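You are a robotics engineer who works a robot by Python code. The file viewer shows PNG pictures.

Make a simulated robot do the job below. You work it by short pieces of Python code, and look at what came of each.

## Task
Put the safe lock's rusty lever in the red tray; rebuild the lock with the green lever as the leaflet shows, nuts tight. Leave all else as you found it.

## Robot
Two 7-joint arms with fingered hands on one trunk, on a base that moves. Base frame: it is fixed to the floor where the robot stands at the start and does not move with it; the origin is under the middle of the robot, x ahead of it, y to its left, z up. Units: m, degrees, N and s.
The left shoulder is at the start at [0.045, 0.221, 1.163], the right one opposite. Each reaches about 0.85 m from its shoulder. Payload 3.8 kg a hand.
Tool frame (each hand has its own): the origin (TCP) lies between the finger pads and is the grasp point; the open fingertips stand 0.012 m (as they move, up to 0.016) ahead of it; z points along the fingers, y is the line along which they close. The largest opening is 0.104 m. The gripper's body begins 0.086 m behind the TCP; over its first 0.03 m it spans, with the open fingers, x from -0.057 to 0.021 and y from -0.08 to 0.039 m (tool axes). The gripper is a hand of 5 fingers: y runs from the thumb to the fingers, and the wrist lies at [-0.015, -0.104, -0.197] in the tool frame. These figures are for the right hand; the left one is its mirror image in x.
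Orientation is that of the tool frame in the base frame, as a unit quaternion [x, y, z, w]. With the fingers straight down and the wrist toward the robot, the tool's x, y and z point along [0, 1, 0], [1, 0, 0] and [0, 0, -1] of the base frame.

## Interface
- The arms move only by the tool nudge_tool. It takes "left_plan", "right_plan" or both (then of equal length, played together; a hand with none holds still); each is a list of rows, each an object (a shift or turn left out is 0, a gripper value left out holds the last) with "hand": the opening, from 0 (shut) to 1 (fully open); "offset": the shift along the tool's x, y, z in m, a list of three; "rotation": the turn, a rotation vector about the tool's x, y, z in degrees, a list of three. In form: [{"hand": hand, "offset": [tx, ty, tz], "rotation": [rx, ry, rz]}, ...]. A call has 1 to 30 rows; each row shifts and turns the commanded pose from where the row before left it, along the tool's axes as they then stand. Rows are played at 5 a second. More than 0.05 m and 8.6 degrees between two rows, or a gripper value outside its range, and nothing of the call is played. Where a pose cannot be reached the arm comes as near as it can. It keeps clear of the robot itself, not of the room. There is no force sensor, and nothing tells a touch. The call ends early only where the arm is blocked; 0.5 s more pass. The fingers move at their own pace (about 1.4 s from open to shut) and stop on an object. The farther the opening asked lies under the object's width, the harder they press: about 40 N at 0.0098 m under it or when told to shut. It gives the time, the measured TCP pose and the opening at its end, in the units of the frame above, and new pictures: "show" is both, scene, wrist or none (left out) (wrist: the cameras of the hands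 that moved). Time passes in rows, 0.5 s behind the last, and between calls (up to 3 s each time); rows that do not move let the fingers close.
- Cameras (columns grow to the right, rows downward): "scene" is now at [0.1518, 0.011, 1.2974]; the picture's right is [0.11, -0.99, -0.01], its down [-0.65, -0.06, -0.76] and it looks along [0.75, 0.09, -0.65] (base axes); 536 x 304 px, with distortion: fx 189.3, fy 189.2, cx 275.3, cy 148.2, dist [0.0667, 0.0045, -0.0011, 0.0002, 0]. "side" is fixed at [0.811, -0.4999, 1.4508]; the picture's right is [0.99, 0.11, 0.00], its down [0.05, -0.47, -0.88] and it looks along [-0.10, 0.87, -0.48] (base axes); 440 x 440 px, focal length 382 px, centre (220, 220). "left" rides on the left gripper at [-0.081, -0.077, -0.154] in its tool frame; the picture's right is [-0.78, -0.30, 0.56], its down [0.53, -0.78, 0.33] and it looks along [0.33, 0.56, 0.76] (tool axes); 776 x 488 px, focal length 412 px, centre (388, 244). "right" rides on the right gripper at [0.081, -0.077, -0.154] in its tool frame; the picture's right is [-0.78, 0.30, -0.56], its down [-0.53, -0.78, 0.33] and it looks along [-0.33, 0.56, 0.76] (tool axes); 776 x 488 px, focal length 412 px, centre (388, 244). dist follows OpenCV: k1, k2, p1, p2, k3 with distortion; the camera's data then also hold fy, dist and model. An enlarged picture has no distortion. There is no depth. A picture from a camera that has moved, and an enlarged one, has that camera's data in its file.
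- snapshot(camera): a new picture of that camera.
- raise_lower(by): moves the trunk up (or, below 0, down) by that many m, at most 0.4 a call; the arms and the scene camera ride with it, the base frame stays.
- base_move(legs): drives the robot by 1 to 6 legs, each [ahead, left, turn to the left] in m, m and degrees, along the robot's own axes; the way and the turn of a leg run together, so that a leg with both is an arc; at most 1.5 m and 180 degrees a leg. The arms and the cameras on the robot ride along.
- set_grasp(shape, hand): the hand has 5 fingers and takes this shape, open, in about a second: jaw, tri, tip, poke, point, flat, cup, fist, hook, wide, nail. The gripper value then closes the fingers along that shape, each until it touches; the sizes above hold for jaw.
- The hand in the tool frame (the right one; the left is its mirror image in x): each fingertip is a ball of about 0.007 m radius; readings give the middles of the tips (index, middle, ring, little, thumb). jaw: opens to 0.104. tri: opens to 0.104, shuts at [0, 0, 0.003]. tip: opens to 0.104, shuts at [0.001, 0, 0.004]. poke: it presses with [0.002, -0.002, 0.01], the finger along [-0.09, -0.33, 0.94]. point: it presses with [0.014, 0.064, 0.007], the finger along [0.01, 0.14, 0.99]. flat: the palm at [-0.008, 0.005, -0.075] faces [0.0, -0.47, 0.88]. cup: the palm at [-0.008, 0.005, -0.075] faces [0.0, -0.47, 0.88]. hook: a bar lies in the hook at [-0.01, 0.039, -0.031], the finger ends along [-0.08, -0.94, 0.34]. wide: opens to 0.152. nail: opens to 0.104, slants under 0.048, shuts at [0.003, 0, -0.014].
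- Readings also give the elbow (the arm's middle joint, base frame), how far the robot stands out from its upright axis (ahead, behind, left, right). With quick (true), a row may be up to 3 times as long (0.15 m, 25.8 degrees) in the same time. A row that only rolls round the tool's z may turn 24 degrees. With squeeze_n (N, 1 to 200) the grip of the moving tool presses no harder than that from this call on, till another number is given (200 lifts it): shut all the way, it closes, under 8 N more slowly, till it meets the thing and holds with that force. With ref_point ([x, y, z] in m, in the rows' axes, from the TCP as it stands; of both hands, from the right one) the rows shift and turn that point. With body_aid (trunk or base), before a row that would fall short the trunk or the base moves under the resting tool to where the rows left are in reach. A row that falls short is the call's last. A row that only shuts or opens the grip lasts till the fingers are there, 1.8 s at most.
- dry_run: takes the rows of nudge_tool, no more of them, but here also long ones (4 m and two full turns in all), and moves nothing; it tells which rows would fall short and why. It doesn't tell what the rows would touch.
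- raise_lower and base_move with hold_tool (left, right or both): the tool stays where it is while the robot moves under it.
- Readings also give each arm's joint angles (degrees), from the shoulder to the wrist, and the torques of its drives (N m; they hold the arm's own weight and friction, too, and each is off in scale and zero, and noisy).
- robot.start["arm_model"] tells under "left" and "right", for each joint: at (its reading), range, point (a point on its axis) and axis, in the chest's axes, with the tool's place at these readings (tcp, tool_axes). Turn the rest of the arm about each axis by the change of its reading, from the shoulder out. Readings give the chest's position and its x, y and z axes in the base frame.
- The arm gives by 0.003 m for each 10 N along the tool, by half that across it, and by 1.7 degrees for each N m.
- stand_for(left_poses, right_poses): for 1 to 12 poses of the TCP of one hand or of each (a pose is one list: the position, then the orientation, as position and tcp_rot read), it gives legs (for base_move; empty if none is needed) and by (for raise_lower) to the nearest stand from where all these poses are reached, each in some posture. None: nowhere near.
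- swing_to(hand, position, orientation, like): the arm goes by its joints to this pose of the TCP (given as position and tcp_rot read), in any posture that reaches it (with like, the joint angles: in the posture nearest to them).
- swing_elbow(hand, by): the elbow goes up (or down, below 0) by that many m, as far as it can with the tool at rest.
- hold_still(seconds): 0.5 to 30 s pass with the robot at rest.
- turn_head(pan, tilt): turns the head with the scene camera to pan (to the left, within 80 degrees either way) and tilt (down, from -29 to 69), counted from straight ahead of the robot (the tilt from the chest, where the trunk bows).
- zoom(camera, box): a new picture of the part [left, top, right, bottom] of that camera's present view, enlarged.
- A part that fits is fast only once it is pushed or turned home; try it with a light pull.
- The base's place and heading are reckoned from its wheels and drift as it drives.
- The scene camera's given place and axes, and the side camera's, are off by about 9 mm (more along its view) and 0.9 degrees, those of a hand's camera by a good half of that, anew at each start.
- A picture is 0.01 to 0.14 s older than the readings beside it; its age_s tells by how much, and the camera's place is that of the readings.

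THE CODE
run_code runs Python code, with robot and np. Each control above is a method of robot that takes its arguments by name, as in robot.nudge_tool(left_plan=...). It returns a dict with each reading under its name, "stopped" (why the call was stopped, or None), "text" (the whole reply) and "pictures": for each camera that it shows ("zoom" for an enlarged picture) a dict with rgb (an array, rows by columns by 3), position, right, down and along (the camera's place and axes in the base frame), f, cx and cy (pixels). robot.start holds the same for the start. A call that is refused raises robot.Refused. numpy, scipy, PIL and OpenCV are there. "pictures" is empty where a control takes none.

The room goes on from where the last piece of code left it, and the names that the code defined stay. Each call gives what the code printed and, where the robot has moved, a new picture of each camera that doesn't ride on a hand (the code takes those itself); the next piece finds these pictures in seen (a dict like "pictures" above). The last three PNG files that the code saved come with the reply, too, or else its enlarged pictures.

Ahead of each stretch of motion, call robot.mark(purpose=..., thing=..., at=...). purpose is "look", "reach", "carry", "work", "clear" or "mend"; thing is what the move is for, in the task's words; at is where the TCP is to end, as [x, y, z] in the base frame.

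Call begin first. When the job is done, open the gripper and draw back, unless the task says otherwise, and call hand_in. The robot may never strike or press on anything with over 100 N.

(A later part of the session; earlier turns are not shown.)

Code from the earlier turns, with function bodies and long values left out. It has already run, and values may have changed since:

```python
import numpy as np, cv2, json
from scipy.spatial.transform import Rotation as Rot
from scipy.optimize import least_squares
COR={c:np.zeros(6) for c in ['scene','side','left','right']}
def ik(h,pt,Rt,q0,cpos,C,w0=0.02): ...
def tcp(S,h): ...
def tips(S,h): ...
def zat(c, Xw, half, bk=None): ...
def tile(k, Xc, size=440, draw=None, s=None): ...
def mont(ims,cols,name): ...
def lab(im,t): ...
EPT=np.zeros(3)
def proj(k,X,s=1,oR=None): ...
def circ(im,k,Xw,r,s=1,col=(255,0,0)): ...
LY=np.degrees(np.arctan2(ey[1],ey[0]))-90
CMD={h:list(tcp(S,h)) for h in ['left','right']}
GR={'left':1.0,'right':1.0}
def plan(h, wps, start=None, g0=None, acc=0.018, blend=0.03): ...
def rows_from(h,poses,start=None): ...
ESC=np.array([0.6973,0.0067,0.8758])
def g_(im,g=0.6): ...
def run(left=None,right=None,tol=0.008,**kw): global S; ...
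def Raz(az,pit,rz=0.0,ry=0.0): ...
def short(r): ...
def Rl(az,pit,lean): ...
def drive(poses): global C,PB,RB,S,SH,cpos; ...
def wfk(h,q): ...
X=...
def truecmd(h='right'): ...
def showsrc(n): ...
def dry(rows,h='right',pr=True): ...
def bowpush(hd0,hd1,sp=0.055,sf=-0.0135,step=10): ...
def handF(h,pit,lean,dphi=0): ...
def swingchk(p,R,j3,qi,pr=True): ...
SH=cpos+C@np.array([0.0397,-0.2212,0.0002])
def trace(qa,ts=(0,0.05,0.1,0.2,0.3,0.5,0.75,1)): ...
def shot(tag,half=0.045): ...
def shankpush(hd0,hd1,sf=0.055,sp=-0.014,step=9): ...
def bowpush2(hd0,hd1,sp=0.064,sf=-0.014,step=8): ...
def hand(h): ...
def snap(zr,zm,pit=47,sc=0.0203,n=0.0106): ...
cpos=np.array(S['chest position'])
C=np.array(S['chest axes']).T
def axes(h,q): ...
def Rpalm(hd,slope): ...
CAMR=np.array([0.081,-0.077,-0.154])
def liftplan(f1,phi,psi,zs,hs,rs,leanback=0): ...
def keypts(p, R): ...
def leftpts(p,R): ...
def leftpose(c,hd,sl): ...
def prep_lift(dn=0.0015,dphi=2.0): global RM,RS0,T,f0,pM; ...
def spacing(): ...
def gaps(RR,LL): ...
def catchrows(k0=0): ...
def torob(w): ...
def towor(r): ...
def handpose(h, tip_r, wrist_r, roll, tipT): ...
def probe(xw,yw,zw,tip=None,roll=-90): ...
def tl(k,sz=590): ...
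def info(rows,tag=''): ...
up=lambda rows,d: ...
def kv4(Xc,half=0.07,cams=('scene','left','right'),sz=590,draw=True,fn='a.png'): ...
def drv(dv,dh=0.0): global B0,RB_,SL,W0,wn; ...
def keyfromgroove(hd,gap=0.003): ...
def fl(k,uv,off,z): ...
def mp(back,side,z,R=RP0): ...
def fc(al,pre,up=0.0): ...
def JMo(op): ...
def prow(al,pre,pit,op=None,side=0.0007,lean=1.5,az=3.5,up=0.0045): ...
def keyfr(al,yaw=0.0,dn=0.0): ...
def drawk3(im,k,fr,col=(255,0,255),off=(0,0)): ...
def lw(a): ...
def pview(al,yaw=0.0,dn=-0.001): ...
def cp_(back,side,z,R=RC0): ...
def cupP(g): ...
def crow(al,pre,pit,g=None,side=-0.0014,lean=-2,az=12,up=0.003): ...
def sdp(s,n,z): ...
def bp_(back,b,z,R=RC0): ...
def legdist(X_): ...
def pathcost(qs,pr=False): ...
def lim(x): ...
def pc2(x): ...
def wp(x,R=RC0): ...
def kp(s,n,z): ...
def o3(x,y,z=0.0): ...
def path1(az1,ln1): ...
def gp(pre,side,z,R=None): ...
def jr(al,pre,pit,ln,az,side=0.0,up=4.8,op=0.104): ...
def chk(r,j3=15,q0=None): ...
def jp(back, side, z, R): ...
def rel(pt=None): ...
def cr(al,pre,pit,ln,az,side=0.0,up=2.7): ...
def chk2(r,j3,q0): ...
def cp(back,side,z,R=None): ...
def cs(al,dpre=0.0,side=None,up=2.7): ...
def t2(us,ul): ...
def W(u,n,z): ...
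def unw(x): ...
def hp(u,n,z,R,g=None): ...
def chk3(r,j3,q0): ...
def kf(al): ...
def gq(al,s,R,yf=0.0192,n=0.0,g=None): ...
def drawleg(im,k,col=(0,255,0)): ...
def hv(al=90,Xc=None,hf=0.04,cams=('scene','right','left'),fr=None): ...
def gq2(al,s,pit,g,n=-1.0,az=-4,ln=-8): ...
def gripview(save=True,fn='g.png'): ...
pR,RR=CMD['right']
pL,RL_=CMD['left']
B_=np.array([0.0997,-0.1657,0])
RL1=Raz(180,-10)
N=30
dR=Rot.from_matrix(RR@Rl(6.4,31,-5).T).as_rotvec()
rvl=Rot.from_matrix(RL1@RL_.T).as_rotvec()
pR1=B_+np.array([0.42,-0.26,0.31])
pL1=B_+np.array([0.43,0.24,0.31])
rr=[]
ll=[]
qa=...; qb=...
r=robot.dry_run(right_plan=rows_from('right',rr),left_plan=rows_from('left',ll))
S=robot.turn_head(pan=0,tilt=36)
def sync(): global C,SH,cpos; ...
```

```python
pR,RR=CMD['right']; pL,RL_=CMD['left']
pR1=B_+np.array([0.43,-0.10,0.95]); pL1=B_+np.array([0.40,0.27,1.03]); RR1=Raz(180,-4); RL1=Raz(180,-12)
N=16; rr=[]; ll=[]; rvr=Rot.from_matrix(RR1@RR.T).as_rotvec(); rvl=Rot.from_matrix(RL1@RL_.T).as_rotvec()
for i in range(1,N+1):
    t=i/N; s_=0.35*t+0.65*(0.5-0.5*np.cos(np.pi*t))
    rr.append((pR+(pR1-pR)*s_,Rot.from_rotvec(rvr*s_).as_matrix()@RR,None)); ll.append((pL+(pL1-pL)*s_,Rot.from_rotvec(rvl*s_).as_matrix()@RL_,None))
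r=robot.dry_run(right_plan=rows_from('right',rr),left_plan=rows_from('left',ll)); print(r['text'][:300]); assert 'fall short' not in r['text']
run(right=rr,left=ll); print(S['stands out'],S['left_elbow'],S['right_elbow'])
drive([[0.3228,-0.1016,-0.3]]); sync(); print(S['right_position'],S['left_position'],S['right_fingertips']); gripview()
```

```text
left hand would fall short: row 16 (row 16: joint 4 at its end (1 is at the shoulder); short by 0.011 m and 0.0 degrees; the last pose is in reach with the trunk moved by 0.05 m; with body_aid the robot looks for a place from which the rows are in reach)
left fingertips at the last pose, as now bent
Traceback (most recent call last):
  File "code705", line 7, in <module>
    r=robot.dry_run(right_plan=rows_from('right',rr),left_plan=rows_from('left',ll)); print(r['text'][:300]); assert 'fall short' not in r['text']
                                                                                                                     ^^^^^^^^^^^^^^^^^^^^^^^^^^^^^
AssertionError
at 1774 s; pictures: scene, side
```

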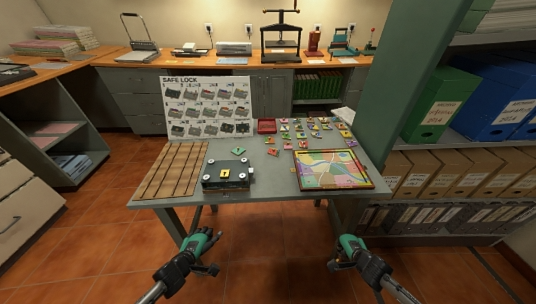

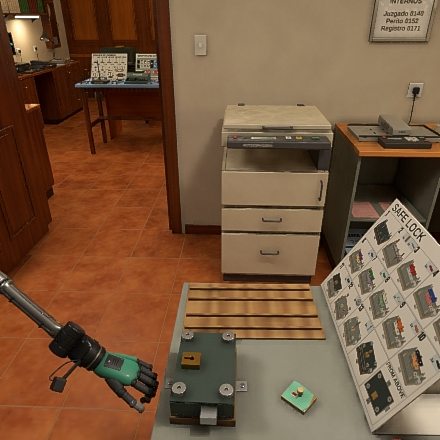

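```python
pL1=B_+np.array([0.44,0.25,1.0]); RL1=Raz(180,-10); rvl=Rot.from_matrix(RL1@RL_.T).as_rotvec(); ll=[]
for i in range(1,N+1):
    t=i/N; s_=0.35*t+0.65*(0.5-0.5*np.cos(np.pi*t)); ll.append((pL+(pL1-pL)*s_,Rot.from_rotvec(rvl*s_).as_matrix()@RL_,None))
r=robot.dry_run(right_plan=rows_from('right',rr),left_plan=rows_from('left',ll)); print(r['text'][:300]); assert 'fall short' not in r['text']
run(right=rr,left=ll); print(S['stands out'],S['left_elbow'],S['right_elbow'])
drive([[0.3228,-0.1016,-0.3]]); sync(); print(S['right_position'],S['left_position'],S['right_fingertips']); gripview()
```

```text
every row is in reach
left fingertips at the last pose, as now bent (base frame): [[0.569, 0.076, 1.024], [0.574, 0.094, 1.017], [0.567, 0.112, 1.021], [0.555, 0.132, 1.034], [0.58, 0.035, 1.051]]
right fingertips at the last pose, as now bent (base frame): [[0.536, -0.261, 0.947], [0.537, -0.278, 0
left t=1778.1 cmd=[0.5397 0.0843 1.    ] err_mm=[0.4 0.9 1.6] err_deg=[ 0.02 -0.06 -0.24] w=0.0398 q=[3.9, 62.0, -9.5, 135.6, 31.3, -70.2, 46.3] tq=[8.37, 6.57, 7.8, 3.21, -0.7, 0.63, 0.17] stopped=None
right t=1778.1 cmd=[ 0.5297 -0.2657  0.95  ] err_mm=[-1.1 -1.1  2.4] err_deg=[ 0.08  0.19 -0.08] w=0.0 q=[17.9, 26.9, -35.4, 128.6, 4.6, -92.4, 43.6] tq=[7.68, 0.56, 6.2, 6.62, -0.9, 0.93, 0.04] stopped=None
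[0.509, 0.362, 0.556, 0.404] [0.154, 0.3044, 1.111] [0.2196, -0.5077, 0.9962]
[[0.2232, 0.0644, -0.4]] None [0.3196, -0.1063, -0.4] [0.509, 0.363, 0.556, 0.404] 1780.7
[0.7488, -0.2062, 0.9518] [0.7612, 0.1455, 1.0005] [[0.0075, 0.0056, 0.0037], [-0.0107, 0.0051, 0.004], [-0.0275, 0.0014, -0.0003], [-0.0434, 0.0036, -0.012], [0.0, -0.0066, 0.0029]]
at 1781 s; pictures: scene, side, g.png
```

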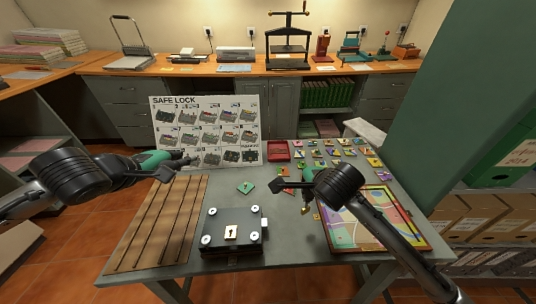

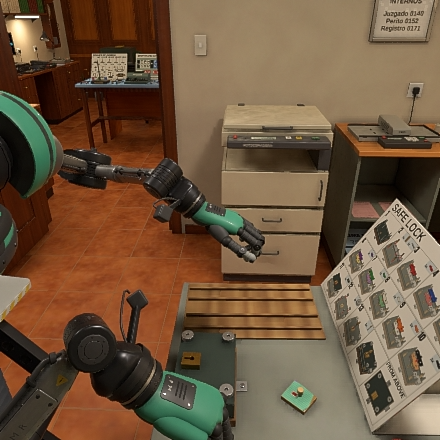

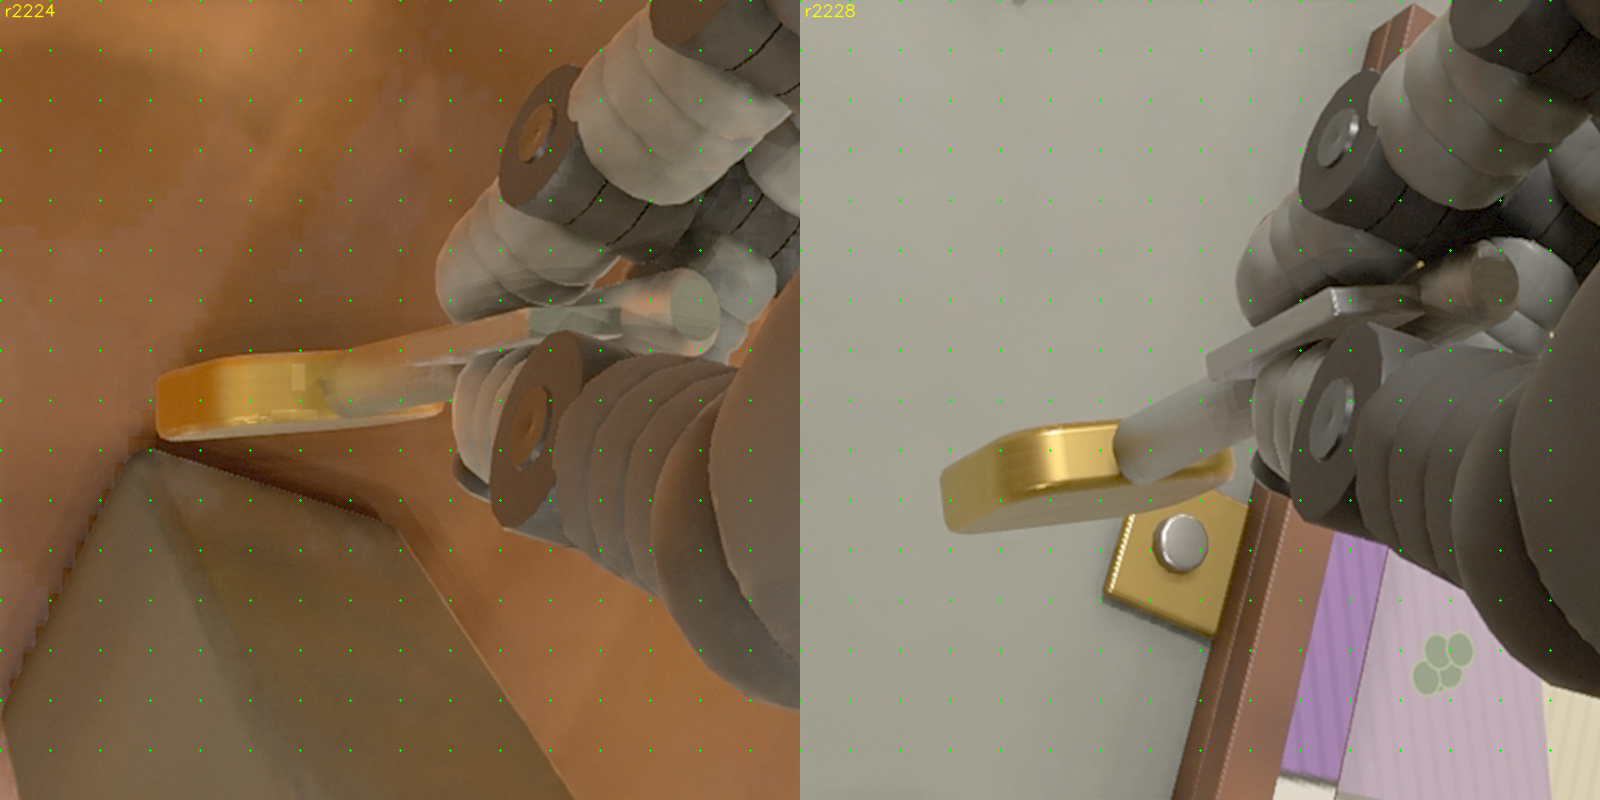

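```python
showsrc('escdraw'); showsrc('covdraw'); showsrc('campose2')
ims=[]; ks=[]
for c,Xc,hf in (('scene',[0.725,0.0,0.86],0.11),('left',[0.725,0.0,0.86],0.11),('side',[0.78,0.0,0.86],0.16),('scene',[0.88,-0.1,0.81],0.2)):
    kk=zat(c,np.array(Xc),hf); im=np.ascontiguousarray(g_(tile(kk,None,880),0.7)); lab(im,kk); ks.append(kk)
    for n in ('nNL','nFL','nNR','nFR'):
        u=proj(kk,np.array([X[n][0],X[n][1],0.8739])); cv2.drawMarker(im,(int(u[0]),int(u[1])),(255,0,255),cv2.MARKER_CROSS,14,1)
    u=proj(kk,ESC); cv2.drawMarker(im,(int(u[0]),int(u[1])),(255,0,255),cv2.MARKER_CROSS,14,1)
    ims.append(im)
mont(ims,2,'a.png'); print(ks)
```

```text
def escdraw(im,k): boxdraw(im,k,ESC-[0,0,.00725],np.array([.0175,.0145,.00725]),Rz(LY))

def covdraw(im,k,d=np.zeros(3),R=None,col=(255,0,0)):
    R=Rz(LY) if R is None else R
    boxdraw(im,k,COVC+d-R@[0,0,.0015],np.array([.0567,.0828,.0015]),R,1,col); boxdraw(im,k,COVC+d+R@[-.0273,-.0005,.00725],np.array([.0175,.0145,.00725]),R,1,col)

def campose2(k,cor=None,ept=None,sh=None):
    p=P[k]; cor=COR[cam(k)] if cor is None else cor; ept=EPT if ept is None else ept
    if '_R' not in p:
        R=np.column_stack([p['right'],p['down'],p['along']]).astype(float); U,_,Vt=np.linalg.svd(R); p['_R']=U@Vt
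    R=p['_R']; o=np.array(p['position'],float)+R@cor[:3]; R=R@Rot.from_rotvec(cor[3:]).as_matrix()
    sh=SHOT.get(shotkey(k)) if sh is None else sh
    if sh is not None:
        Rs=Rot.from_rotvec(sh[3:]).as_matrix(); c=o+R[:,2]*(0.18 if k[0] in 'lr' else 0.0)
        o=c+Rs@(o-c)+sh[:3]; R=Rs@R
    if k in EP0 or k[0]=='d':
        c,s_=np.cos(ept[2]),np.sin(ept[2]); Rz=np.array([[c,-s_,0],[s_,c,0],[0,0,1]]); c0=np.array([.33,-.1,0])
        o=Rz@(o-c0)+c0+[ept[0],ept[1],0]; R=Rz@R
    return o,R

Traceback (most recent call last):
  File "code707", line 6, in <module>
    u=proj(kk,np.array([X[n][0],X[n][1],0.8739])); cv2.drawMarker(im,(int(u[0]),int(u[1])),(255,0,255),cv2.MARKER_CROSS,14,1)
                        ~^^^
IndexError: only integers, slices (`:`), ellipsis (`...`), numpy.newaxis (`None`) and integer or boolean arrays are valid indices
at 1781 s; pictures: 3991_zoom.png
```

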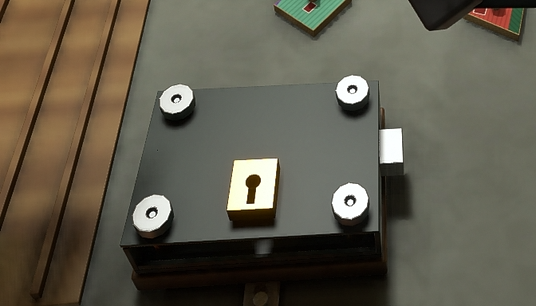

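```python
NUTS={'NL':(0.6787,0.0699),'FL':(0.7625,0.0754),'NR':(0.687,-0.0576),'FR':(0.7706,-0.0523)}; ESC0=np.array([0.6973,0.0067,0.8758]); print(ESC,LY,{k:np.round(v,4).tolist() for k,v in COR.items()},EPT)
ims=[]; ks=[]
for c,Xc,hf in (('scene',[0.725,0.0,0.86],0.11),('left',[0.725,0.0,0.86],0.11),('side',[0.78,0.0,0.86],0.16),('scene',[0.88,-0.1,0.81],0.2)):
    kk=zat(c,np.array(Xc),hf); im=np.ascontiguousarray(g_(tile(kk,None,880),0.7)); lab(im,kk); ks.append(kk)
    for n in NUTS:
        u=proj(kk,np.array([*NUTS[n],0.8739])); cv2.drawMarker(im,(int(u[0]),int(u[1])),(255,0,255),cv2.MARKER_CROSS,14,1)
    u=proj(kk,ESC0); cv2.drawMarker(im,(int(u[0]),int(u[1])),(255,0,255),cv2.MARKER_CROSS,14,1)
    ims.append(im)
mont(ims,2,'a.png'); print(ks)
```

```text
[0.6973 0.0067 0.8758] 3.785888006953499 {'scene': [0.0077, 0.0092, -0.0086, -0.001, 0.0081, -0.0035], 'side': [0.0015, -0.0023, -0.0044, 0.0039, -0.0042, 0.002], 'left': [-0.0007, 0.0016, 0.0043, -0.0002, 0.0112, 0.0037], 'right': [0.0057, 0.002, 0.0033, -0.0054, 0.0016, 0.0084]} [-0.0003  0.0006 -0.0011]
['s2232', 'l2234', 'd2236', 's2238']
at 1781 s; pictures: a.png
```

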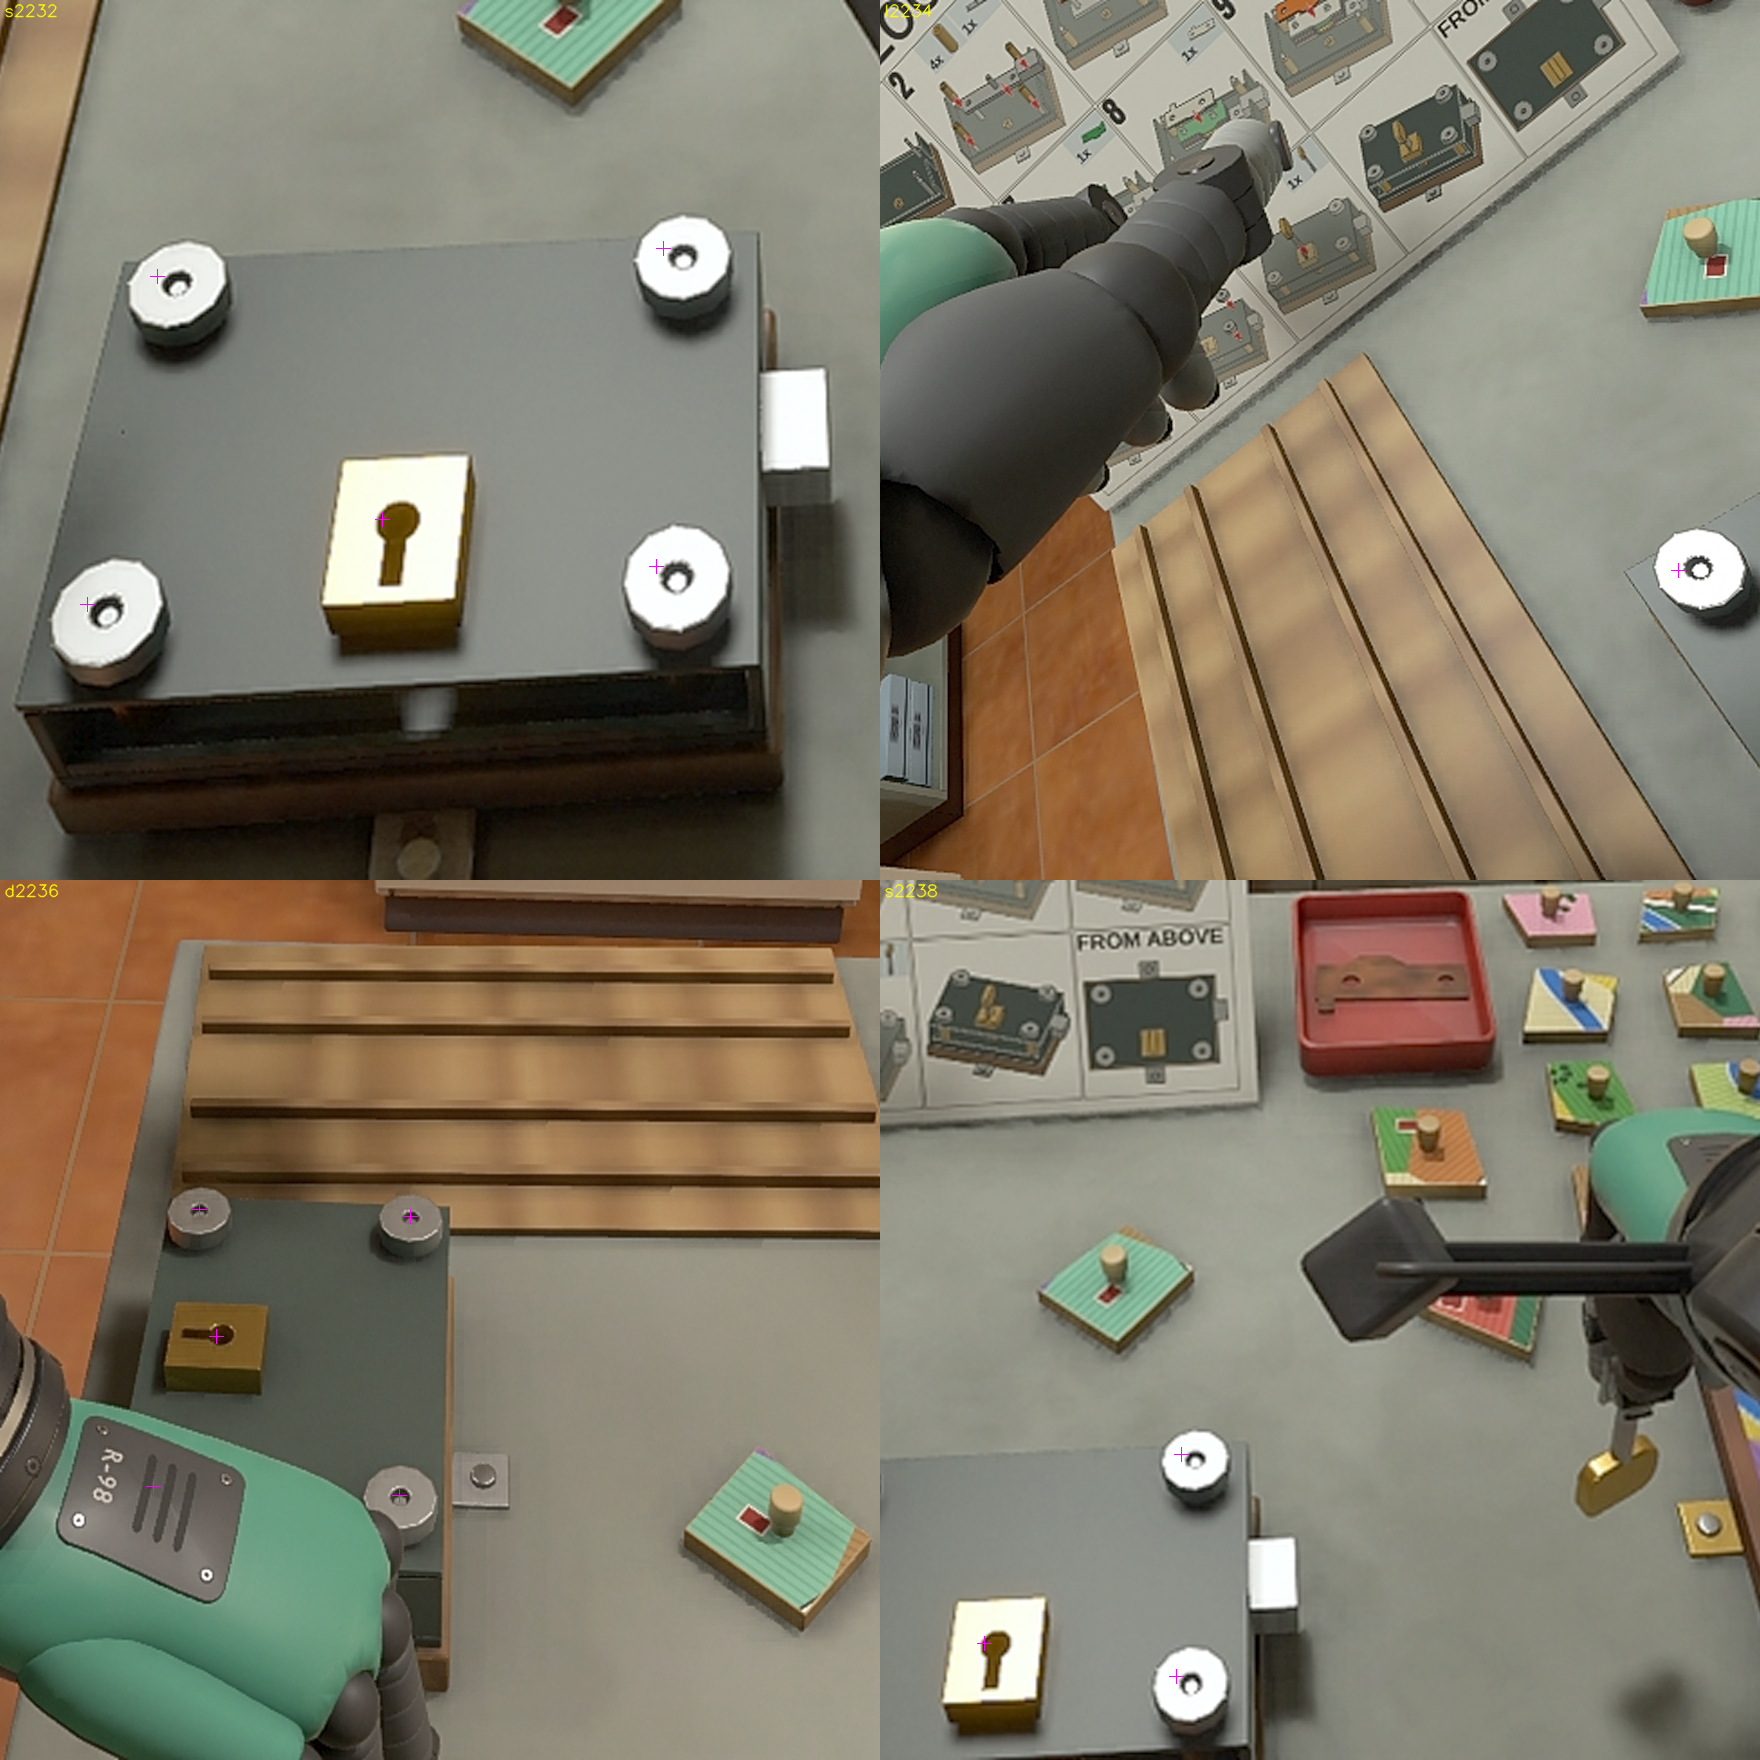

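```python
rows=plan('right',[([0.757,-0.178,0.905],Raz(152,-3),None,0.02),([0.757,-0.178,0.890],Raz(149,-3),None,0.008)],blend=0.006,acc=0.008)
rows=[(r[0],r[1],None) for r in rows]; print(len(rows)); sh_=short(dry(rows,pr=False)); assert sh_=='OK',sh_
robot.mark(purpose='carry',thing='key',at=[0.757,-0.178,0.890])
run(right=rows); print(S['right_fingertips'])
gripview(fn='g0.png')
robot.mark(purpose='reach',thing='key',at=[0.76,-0.10,0.98])
S=robot.set_grasp(shape='jaw',hand='left'); GR['left']=1.0; print(S['stopped'],S['right_fingertips'],S['right_gripper_width'],S['left_fingertips'])
gripview()
p,R=tcp(S,'right'); ims=[]; ks=[]
for c in ('scene','side'):
    kk=zat(c,p+R@np.array([0,0,0.035]),0.06); im=np.ascontiguousarray(g_(tile(kk,None,880),0.7)); lab(im,kk); ks.append(kk); ims.append(im)
mont(ims,2,'a.png'); print(ks)
```

```text
12
right t=1783.5 cmd=[ 0.757 -0.178  0.89 ] err_mm=[-0.4  0.1 -0.3] err_deg=[-0.26 -0.29  0.23] w=0.0 q=[18.0, 11.3, -43.8, 111.3, -20.5, -102.1, 67.7] tq=[7.38, -2.48, 4.55, 7.64, -1.36, 0.44, 0.06] stopped=None
[[0.0075, 0.0056, 0.0037], [-0.0107, 0.0051, 0.004], [-0.0275, 0.0014, -0.0003], [-0.0434, 0.0036, -0.012], [0.0, -0.0066, 0.0029]]
None [[0.0075, 0.0056, 0.0037], [-0.0107, 0.0051, 0.004], [-0.0275, 0.0014, -0.0003], [-0.0434, 0.0036, -0.012], [0.0, -0.0066, 0.0029]] 0.0 [[-0.0056, 0.0569, 0.0033], [0.0114, 0.0577, 0.0035], [0.0267, 0.0572, 0.0004], [0.044, 0.0557, -0.0186], [-0.0068, -0.0534, 0.003]]
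['s2242', 'd2244']
at 1785 s; pictures: scene, side, g0.png, g.png, a.png
```

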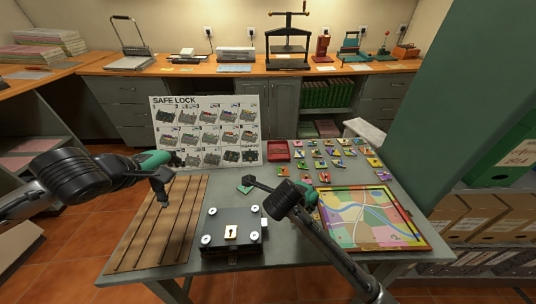

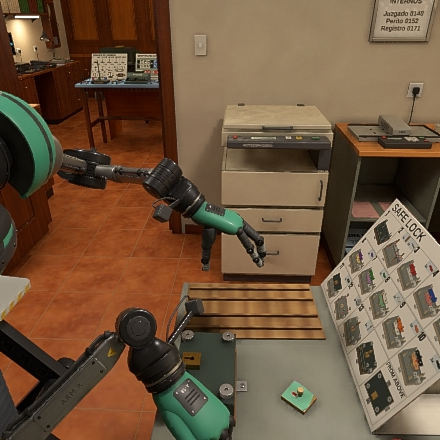

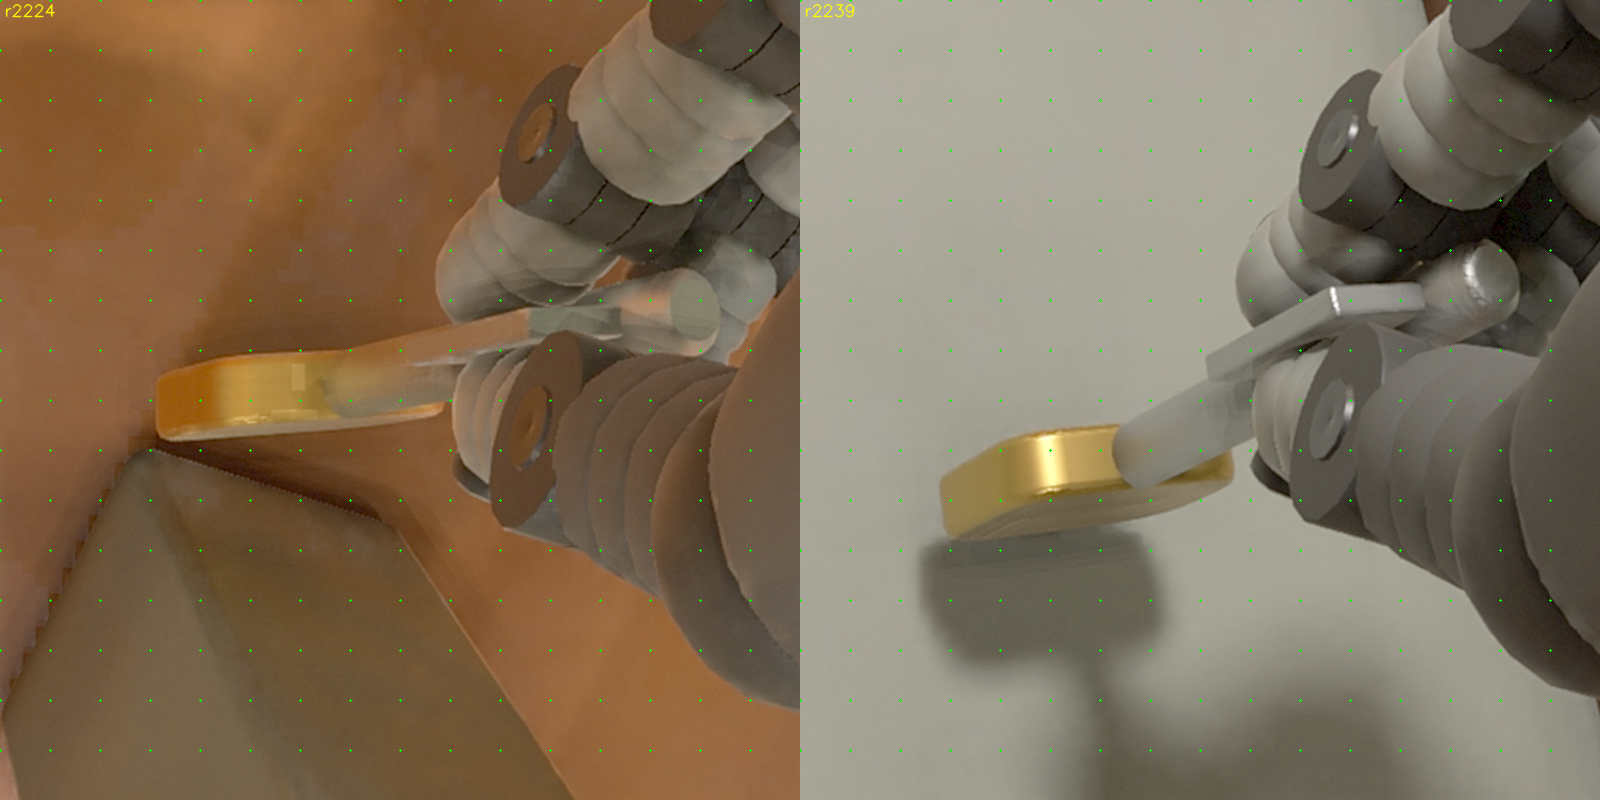

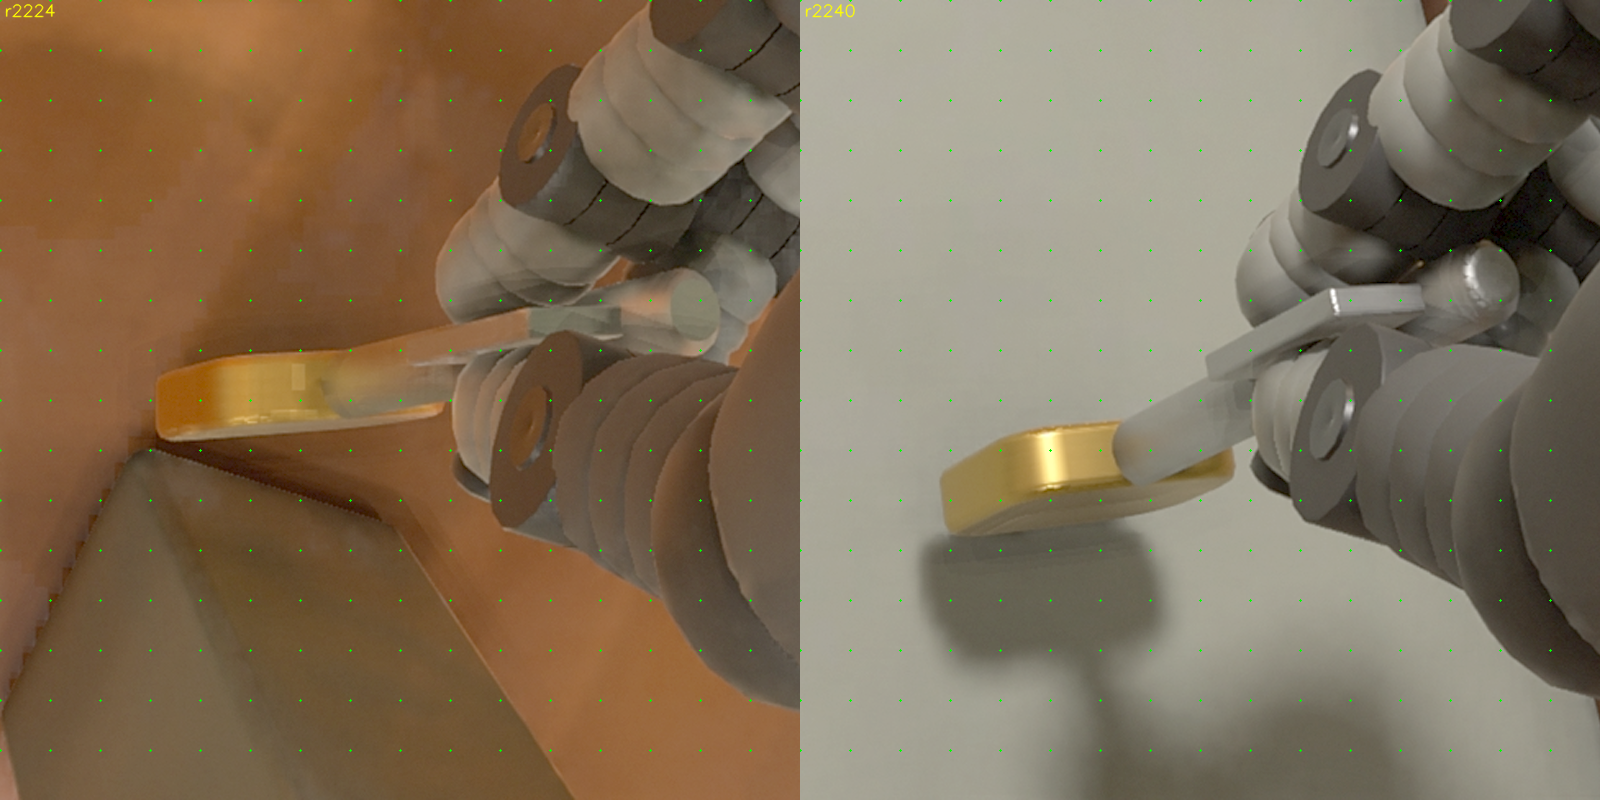

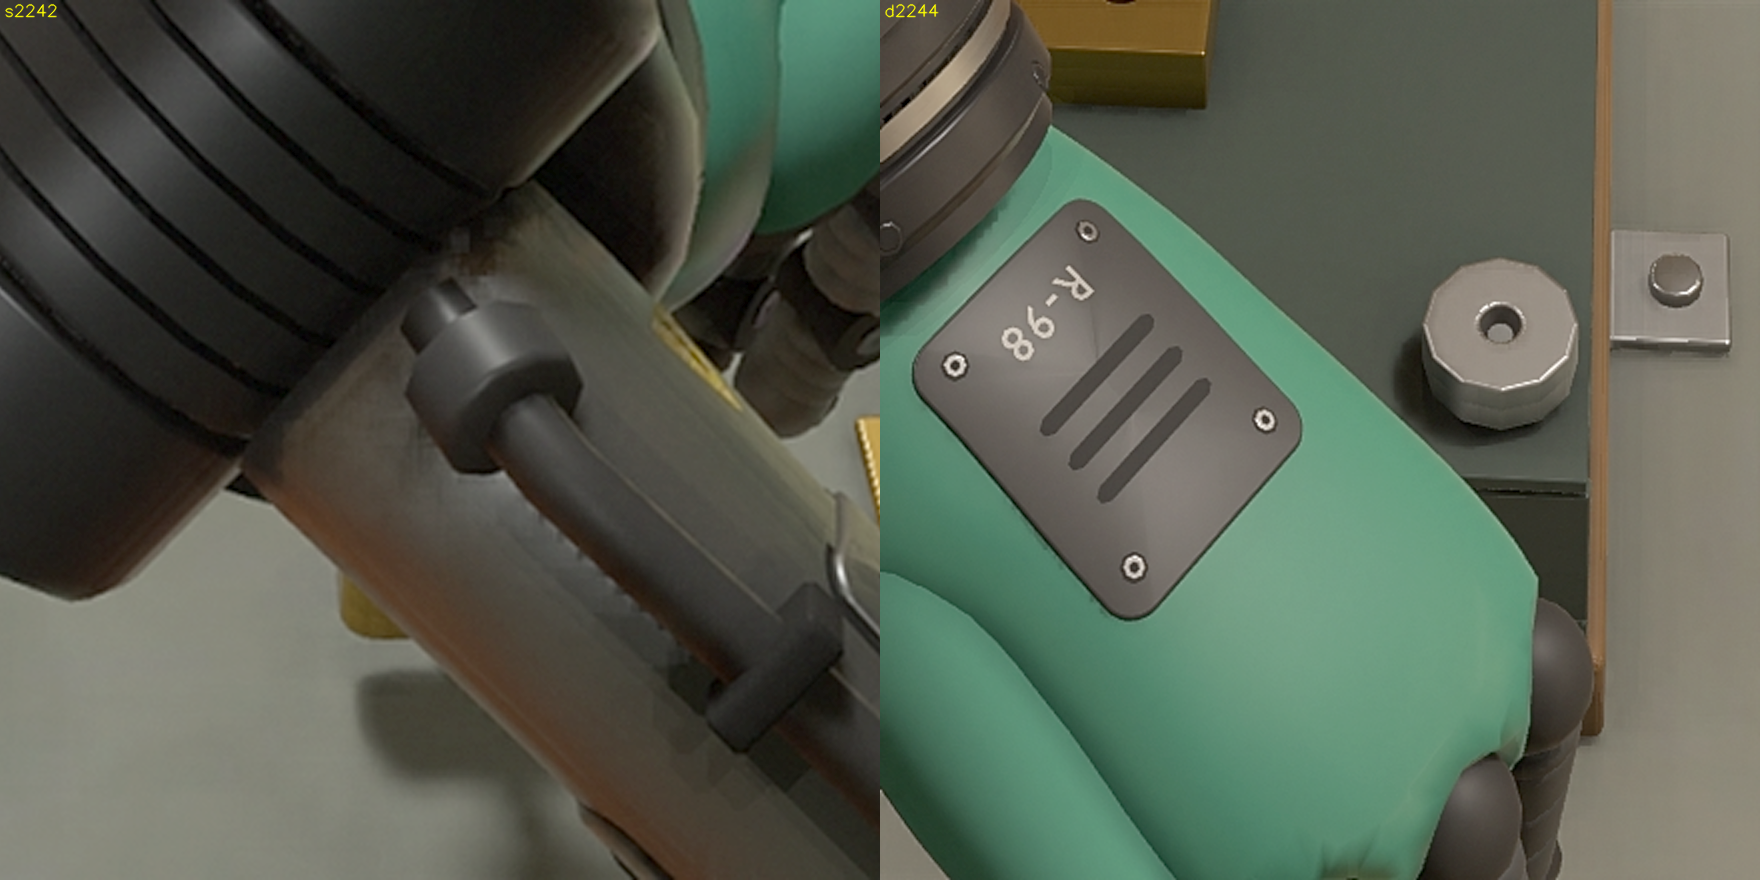

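```python
def Rx(a): return Rot.from_euler('x',a,degrees=True).as_matrix()
RRb=CMD['right'][1].copy(); CMD['left']=list(truecmd('left'))
RLH=np.array([[0,0,-1],[1,0,0],[0,-1,0]],float).T
def both(pR1,RR1,pL1,RL1,N,gL=None):
    pR,RR=CMD['right']; pL,RL_=CMD['left']; rvr=Rot.from_matrix(RR1@RR.T).as_rotvec(); rvl=Rot.from_matrix(RL1@RL_.T).as_rotvec(); rr=[]; ll=[]; g0=GR['left']
    for i in range(1,N+1):
        t=i/N; s_=0.35*t+0.65*(0.5-0.5*np.cos(np.pi*t))
        rr.append((pR+(np.array(pR1)-pR)*s_,Rot.from_rotvec(rvr*s_).as_matrix()@RR,None)); ll.append((pL+(np.array(pL1)-pL)*s_,Rot.from_rotvec(rvl*s_).as_matrix()@RL_,None if gL is None else g0+(gL-g0)*s_))
    return rr,ll
qa=np.array(S['right_joint angles'],float); qb=np.array(S['left_joint angles'],float)
for a in (45,75):
    qa,e=ik('right',[0.76,-0.18,1.02],Rx(a)@RRb,qa,cpos,C); print(a,qa.round(),round(e,1))
for pl,Rl_ in (([0.76,0.03,1.0],Rx(25)@RLH),([0.76,-0.11,0.99],RLH),([0.76,-0.11,1.0],Rx(-10)@RLH)):
    qb,e=ik('left',pl,Rl_,qb,cpos,C); print(qb.round(),round(e,1),np.round(wfk('left',qb)[2][3],3),np.round(Rl_[:,2],2))
rr,ll=both([0.76,-0.18,0.985],Rx(45)@RRb,[0.76,0.05,1.0],Rx(25)@RLH,14,gL=0.35)
r=robot.dry_run(right_plan=rows_from('right',rr),left_plan=rows_from('left',ll)); print(r['text'][:300]); assert 'fall short' not in r['text']
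robot.mark(purpose='carry',thing='key',at=[0.76,-0.18,1.02])
run(right=rr,left=ll,squeeze_n=11); print(S['right_fingertips'],S['left_fingertips'])
gripview()
p,R=tcp(S,'right'); ims=[]; ks=[]
for c in ('scene','left'):
    kk=zat(c,p+R@np.array([0,0,0.035]),0.06); im=np.ascontiguousarray(g_(tile(kk,None,880),0.7)); lab(im,kk); ks.append(kk); ims.append(im)
mont(ims,2,'a.png'); print(ks)
```

```text
45 [ 11.   3.  -9. 130.  16. -99.  63.] 0.0
75 [  2.  -8.   8. 125.  41. -88.  56.] 0.0
[ -6.  33.   2. 118.  81. -51.  27.] 0.0 [0.339 0.275 1.003] [ 0.   -0.91 -0.42]
[ -5.   9. -11. 108.  88. -40.  12.] 0.0 [0.335 0.159 0.96 ] [ 0. -1.  0.]
[ -6.   3.  -8. 103.  99. -44.   4.] 0.0 [0.33  0.128 0.957] [ 0.   -0.98  0.17]
every row is in reach
left fingertips at the last pose, as now bent (base frame): [[0.818, 0.044, 1.004], [0.819, 0.05, 0.988], [0.818, 0.06, 0.975], [0.815, 0.084, 0.968], [0.703, 0.046, 1.001]]
right fingertips at the last pose, as now bent (base frame): [[0.767, -0.175, 0.984], [0.759, -0.186, 0.
left t=1787.9 cmd=[0.76 0.05 1.  ] err_mm=[ 0.5 -1.8  0.7] err_deg=[-0.04 -0.    0.  ] w=0.0346 q=[-6.8, 42.1, 0.7, 116.6, 89.4, -44.4, 24.6] tq=[7.65, 6.14, 6.58, 6.02, 0.48, 0.63, 0.16] stopped=None
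right t=1787.9 cmd=[ 0.76  -0.18   0.985] err_mm=[-1.1  0.3 -0.6] err_deg=[-0.26 -0.31  0.14] w=0.0 q=[8.5, 12.9, -13.5, 127.8, 21.1, -90.0, 69.6] tq=[7.29, 0.05, 3.18, 7.77, -0.16, 1.19, 0.11] stopped=None
[[0.0075, 0.0056, 0.0037], [-0.0116, 0.0065, 0.0026], [-0.0269, -0.0002, -0.0005], [-0.043, 0.002, -0.0121], [-0.0012, -0.0046, 0.0026]] [[-0.0055, 0.0235, 0.0034], [0.011, 0.0252, 0.0035], [0.0267, 0.026, -0.0002], [0.0439, 0.0286, -0.0119], [-0.0003, -0.0246, 0.0025]]
['s2247', 'l2249']
at 1788 s; pictures: scene, side, g.png, a.png
```

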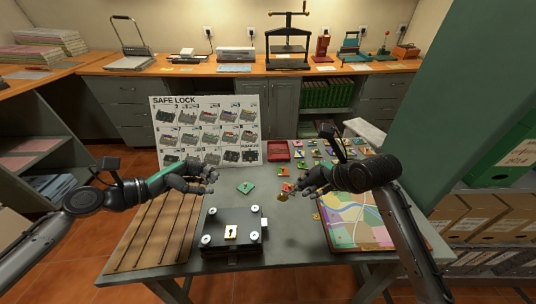

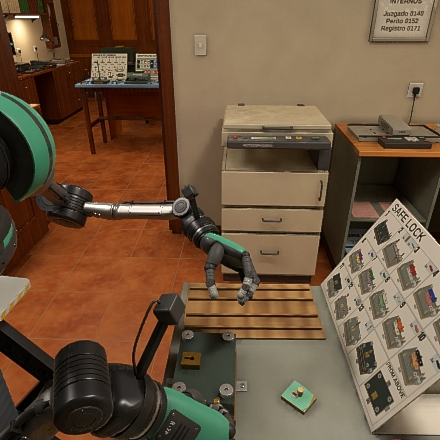

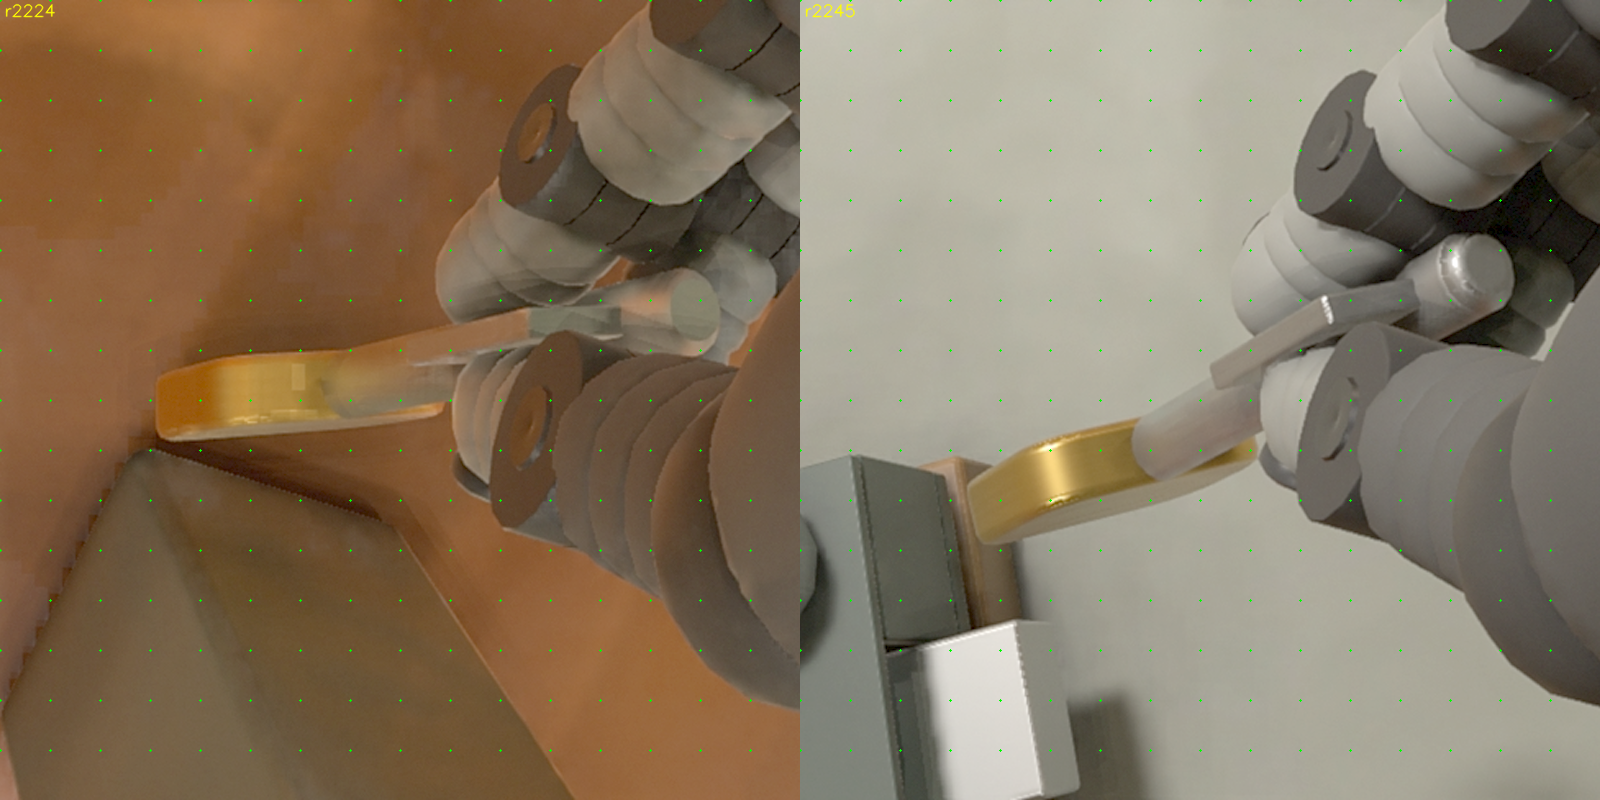

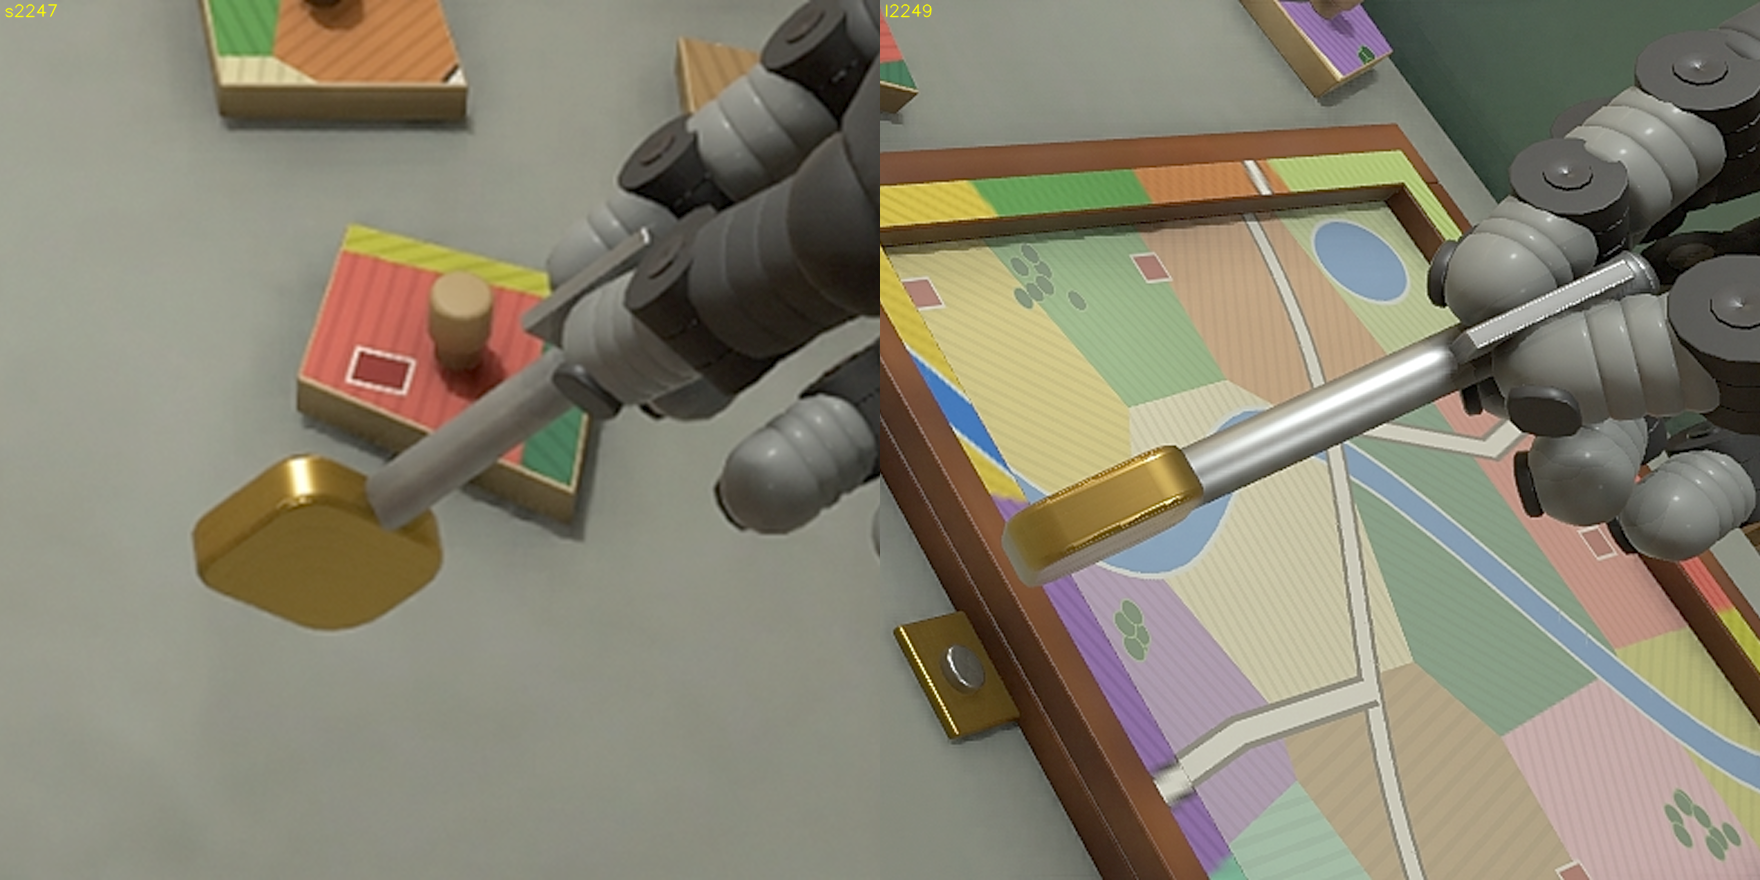

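```python
KP_={'J':(0,0,0),'tip':(68.5,0,0),'br':(40.5,14,0),'bf':(63.5,14,0),'bt':(-12.75,16,0),'bb':(-12.75,-16,0),'be':(-25.5,0,0)}
def kfit(obs,fr0):
    J0,a,b,m=fr0; R0k=np.array([a,b,np.cross(a,b)]).T
    def mk(x): R=Rot.from_rotvec(x[3:]).as_matrix()@R0k; return J0+x[:3]/1000,R
    def f(x):
        J_,R=mk(x); return np.concatenate([(np.array(proj(k,J_+R@np.array(KP_[n] if isinstance(n,str) else n)/1000)[:2])-uv)*w for k,n,uv,w in obs])
    s=least_squares(f,np.zeros(6),x_scale=[1,1,1,.02,.02,.02]); J_,R=mk(s.x); print('res',np.round(s.fun).astype(int).tolist()); return J_,R[:,0],R[:,1],np.cross(R[:,0],R[:,1])
def keyedges(fr):
    J_,a,b,m=fr; L=[]
    th_=np.radians(np.arange(0,91,22.5)); cs=[(-7.5,8.5,0),(-18,8.5,90),(-18,-8.5,180),(-7.5,-8.5,270)]
    ol=[(s+7.5*np.cos(t+np.radians(p)),n+7.5*np.sin(t+np.radians(p))) for s,n,p in cs for t in th_]
    for h in (-4,4): L.append([J_+(s*a+n*b+h*m)/1000 for s,n in ol])
    for h in (-1.5,1.5): L.append([J_+(s*a+n*b+h*m)/1000 for s,n in ((40.5,4),(40.5,14),(63.5,14),(63.5,4))])
    for s in (0,34,68.5): L.append([J_+(s*a+4*np.cos(t)*b+4*np.sin(t)*m)/1000 for t in np.linspace(0,2*np.pi,17)[:-1]])
    return L
def dk(im,k,fr,col=(255,0,255)):
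    for pl in keyedges(fr):
        uv=np.array([proj(k,w)[:2] for w in pl]); cv2.polylines(im,[np.round(uv*16).astype(np.int32)],True,col,1,cv2.LINE_AA,4)
def show(ks,fr,sz=880,hands=(),gam=0.7,extra=None):
    ims=[]
    for k in ks:
        im=np.ascontiguousarray(g_(tile(k,None,sz),gam)); lab(im,k)
        if fr is not None: dk(im,k,fr)
        for h in hands:
            for i in (0,1,4): circ(im,k,tips(S,h)[i],0.007,1,(0,255,255))
        if extra: extra(im,k)
        ims.append(im)
    mont(ims,2,'a.png')
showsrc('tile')
p,R=tcp(S,'right'); fr0=(p+R@np.array([0,0,0.055]),-R[:,2],R@np.array([0.8,-0.6,0]),None)
obs=[('l2249','br',(593,343),1),('l2249','bf',(750,268),1),('l2249','J',(313,478),0.7),('l2249','bt',(222,497),0.5),
     ('s2247','br',(530,324),1),('s2247','bf',(648,237),1),('s2247','J',(380,502),0.7),('s2247','bt',(248,492),0.5)]
FK=kfit(obs,fr0); print([np.round(v,4) for v in FK]); print('in right tool',np.round(R.T@(FK[0]-p)*1000,1),np.round(R.T@FK[1],3),np.round(R.T@FK[2],3))
show(['s2247','l2249'],FK,hands=('right',))
```

```text
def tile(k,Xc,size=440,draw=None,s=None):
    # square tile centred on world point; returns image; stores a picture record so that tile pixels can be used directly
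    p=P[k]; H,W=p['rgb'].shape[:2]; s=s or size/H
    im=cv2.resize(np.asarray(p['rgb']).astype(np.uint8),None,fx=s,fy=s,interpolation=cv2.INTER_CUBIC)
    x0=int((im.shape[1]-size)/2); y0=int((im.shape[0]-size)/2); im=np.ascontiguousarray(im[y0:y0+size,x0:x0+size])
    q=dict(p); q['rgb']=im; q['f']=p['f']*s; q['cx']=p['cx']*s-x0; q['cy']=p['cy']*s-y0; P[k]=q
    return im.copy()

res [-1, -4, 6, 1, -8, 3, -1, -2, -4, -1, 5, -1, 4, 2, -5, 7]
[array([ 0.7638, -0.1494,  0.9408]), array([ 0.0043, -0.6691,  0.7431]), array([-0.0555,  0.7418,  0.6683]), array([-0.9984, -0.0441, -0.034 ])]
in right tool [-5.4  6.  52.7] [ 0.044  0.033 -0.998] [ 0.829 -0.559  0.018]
at 1788 s; pictures: a.png
```

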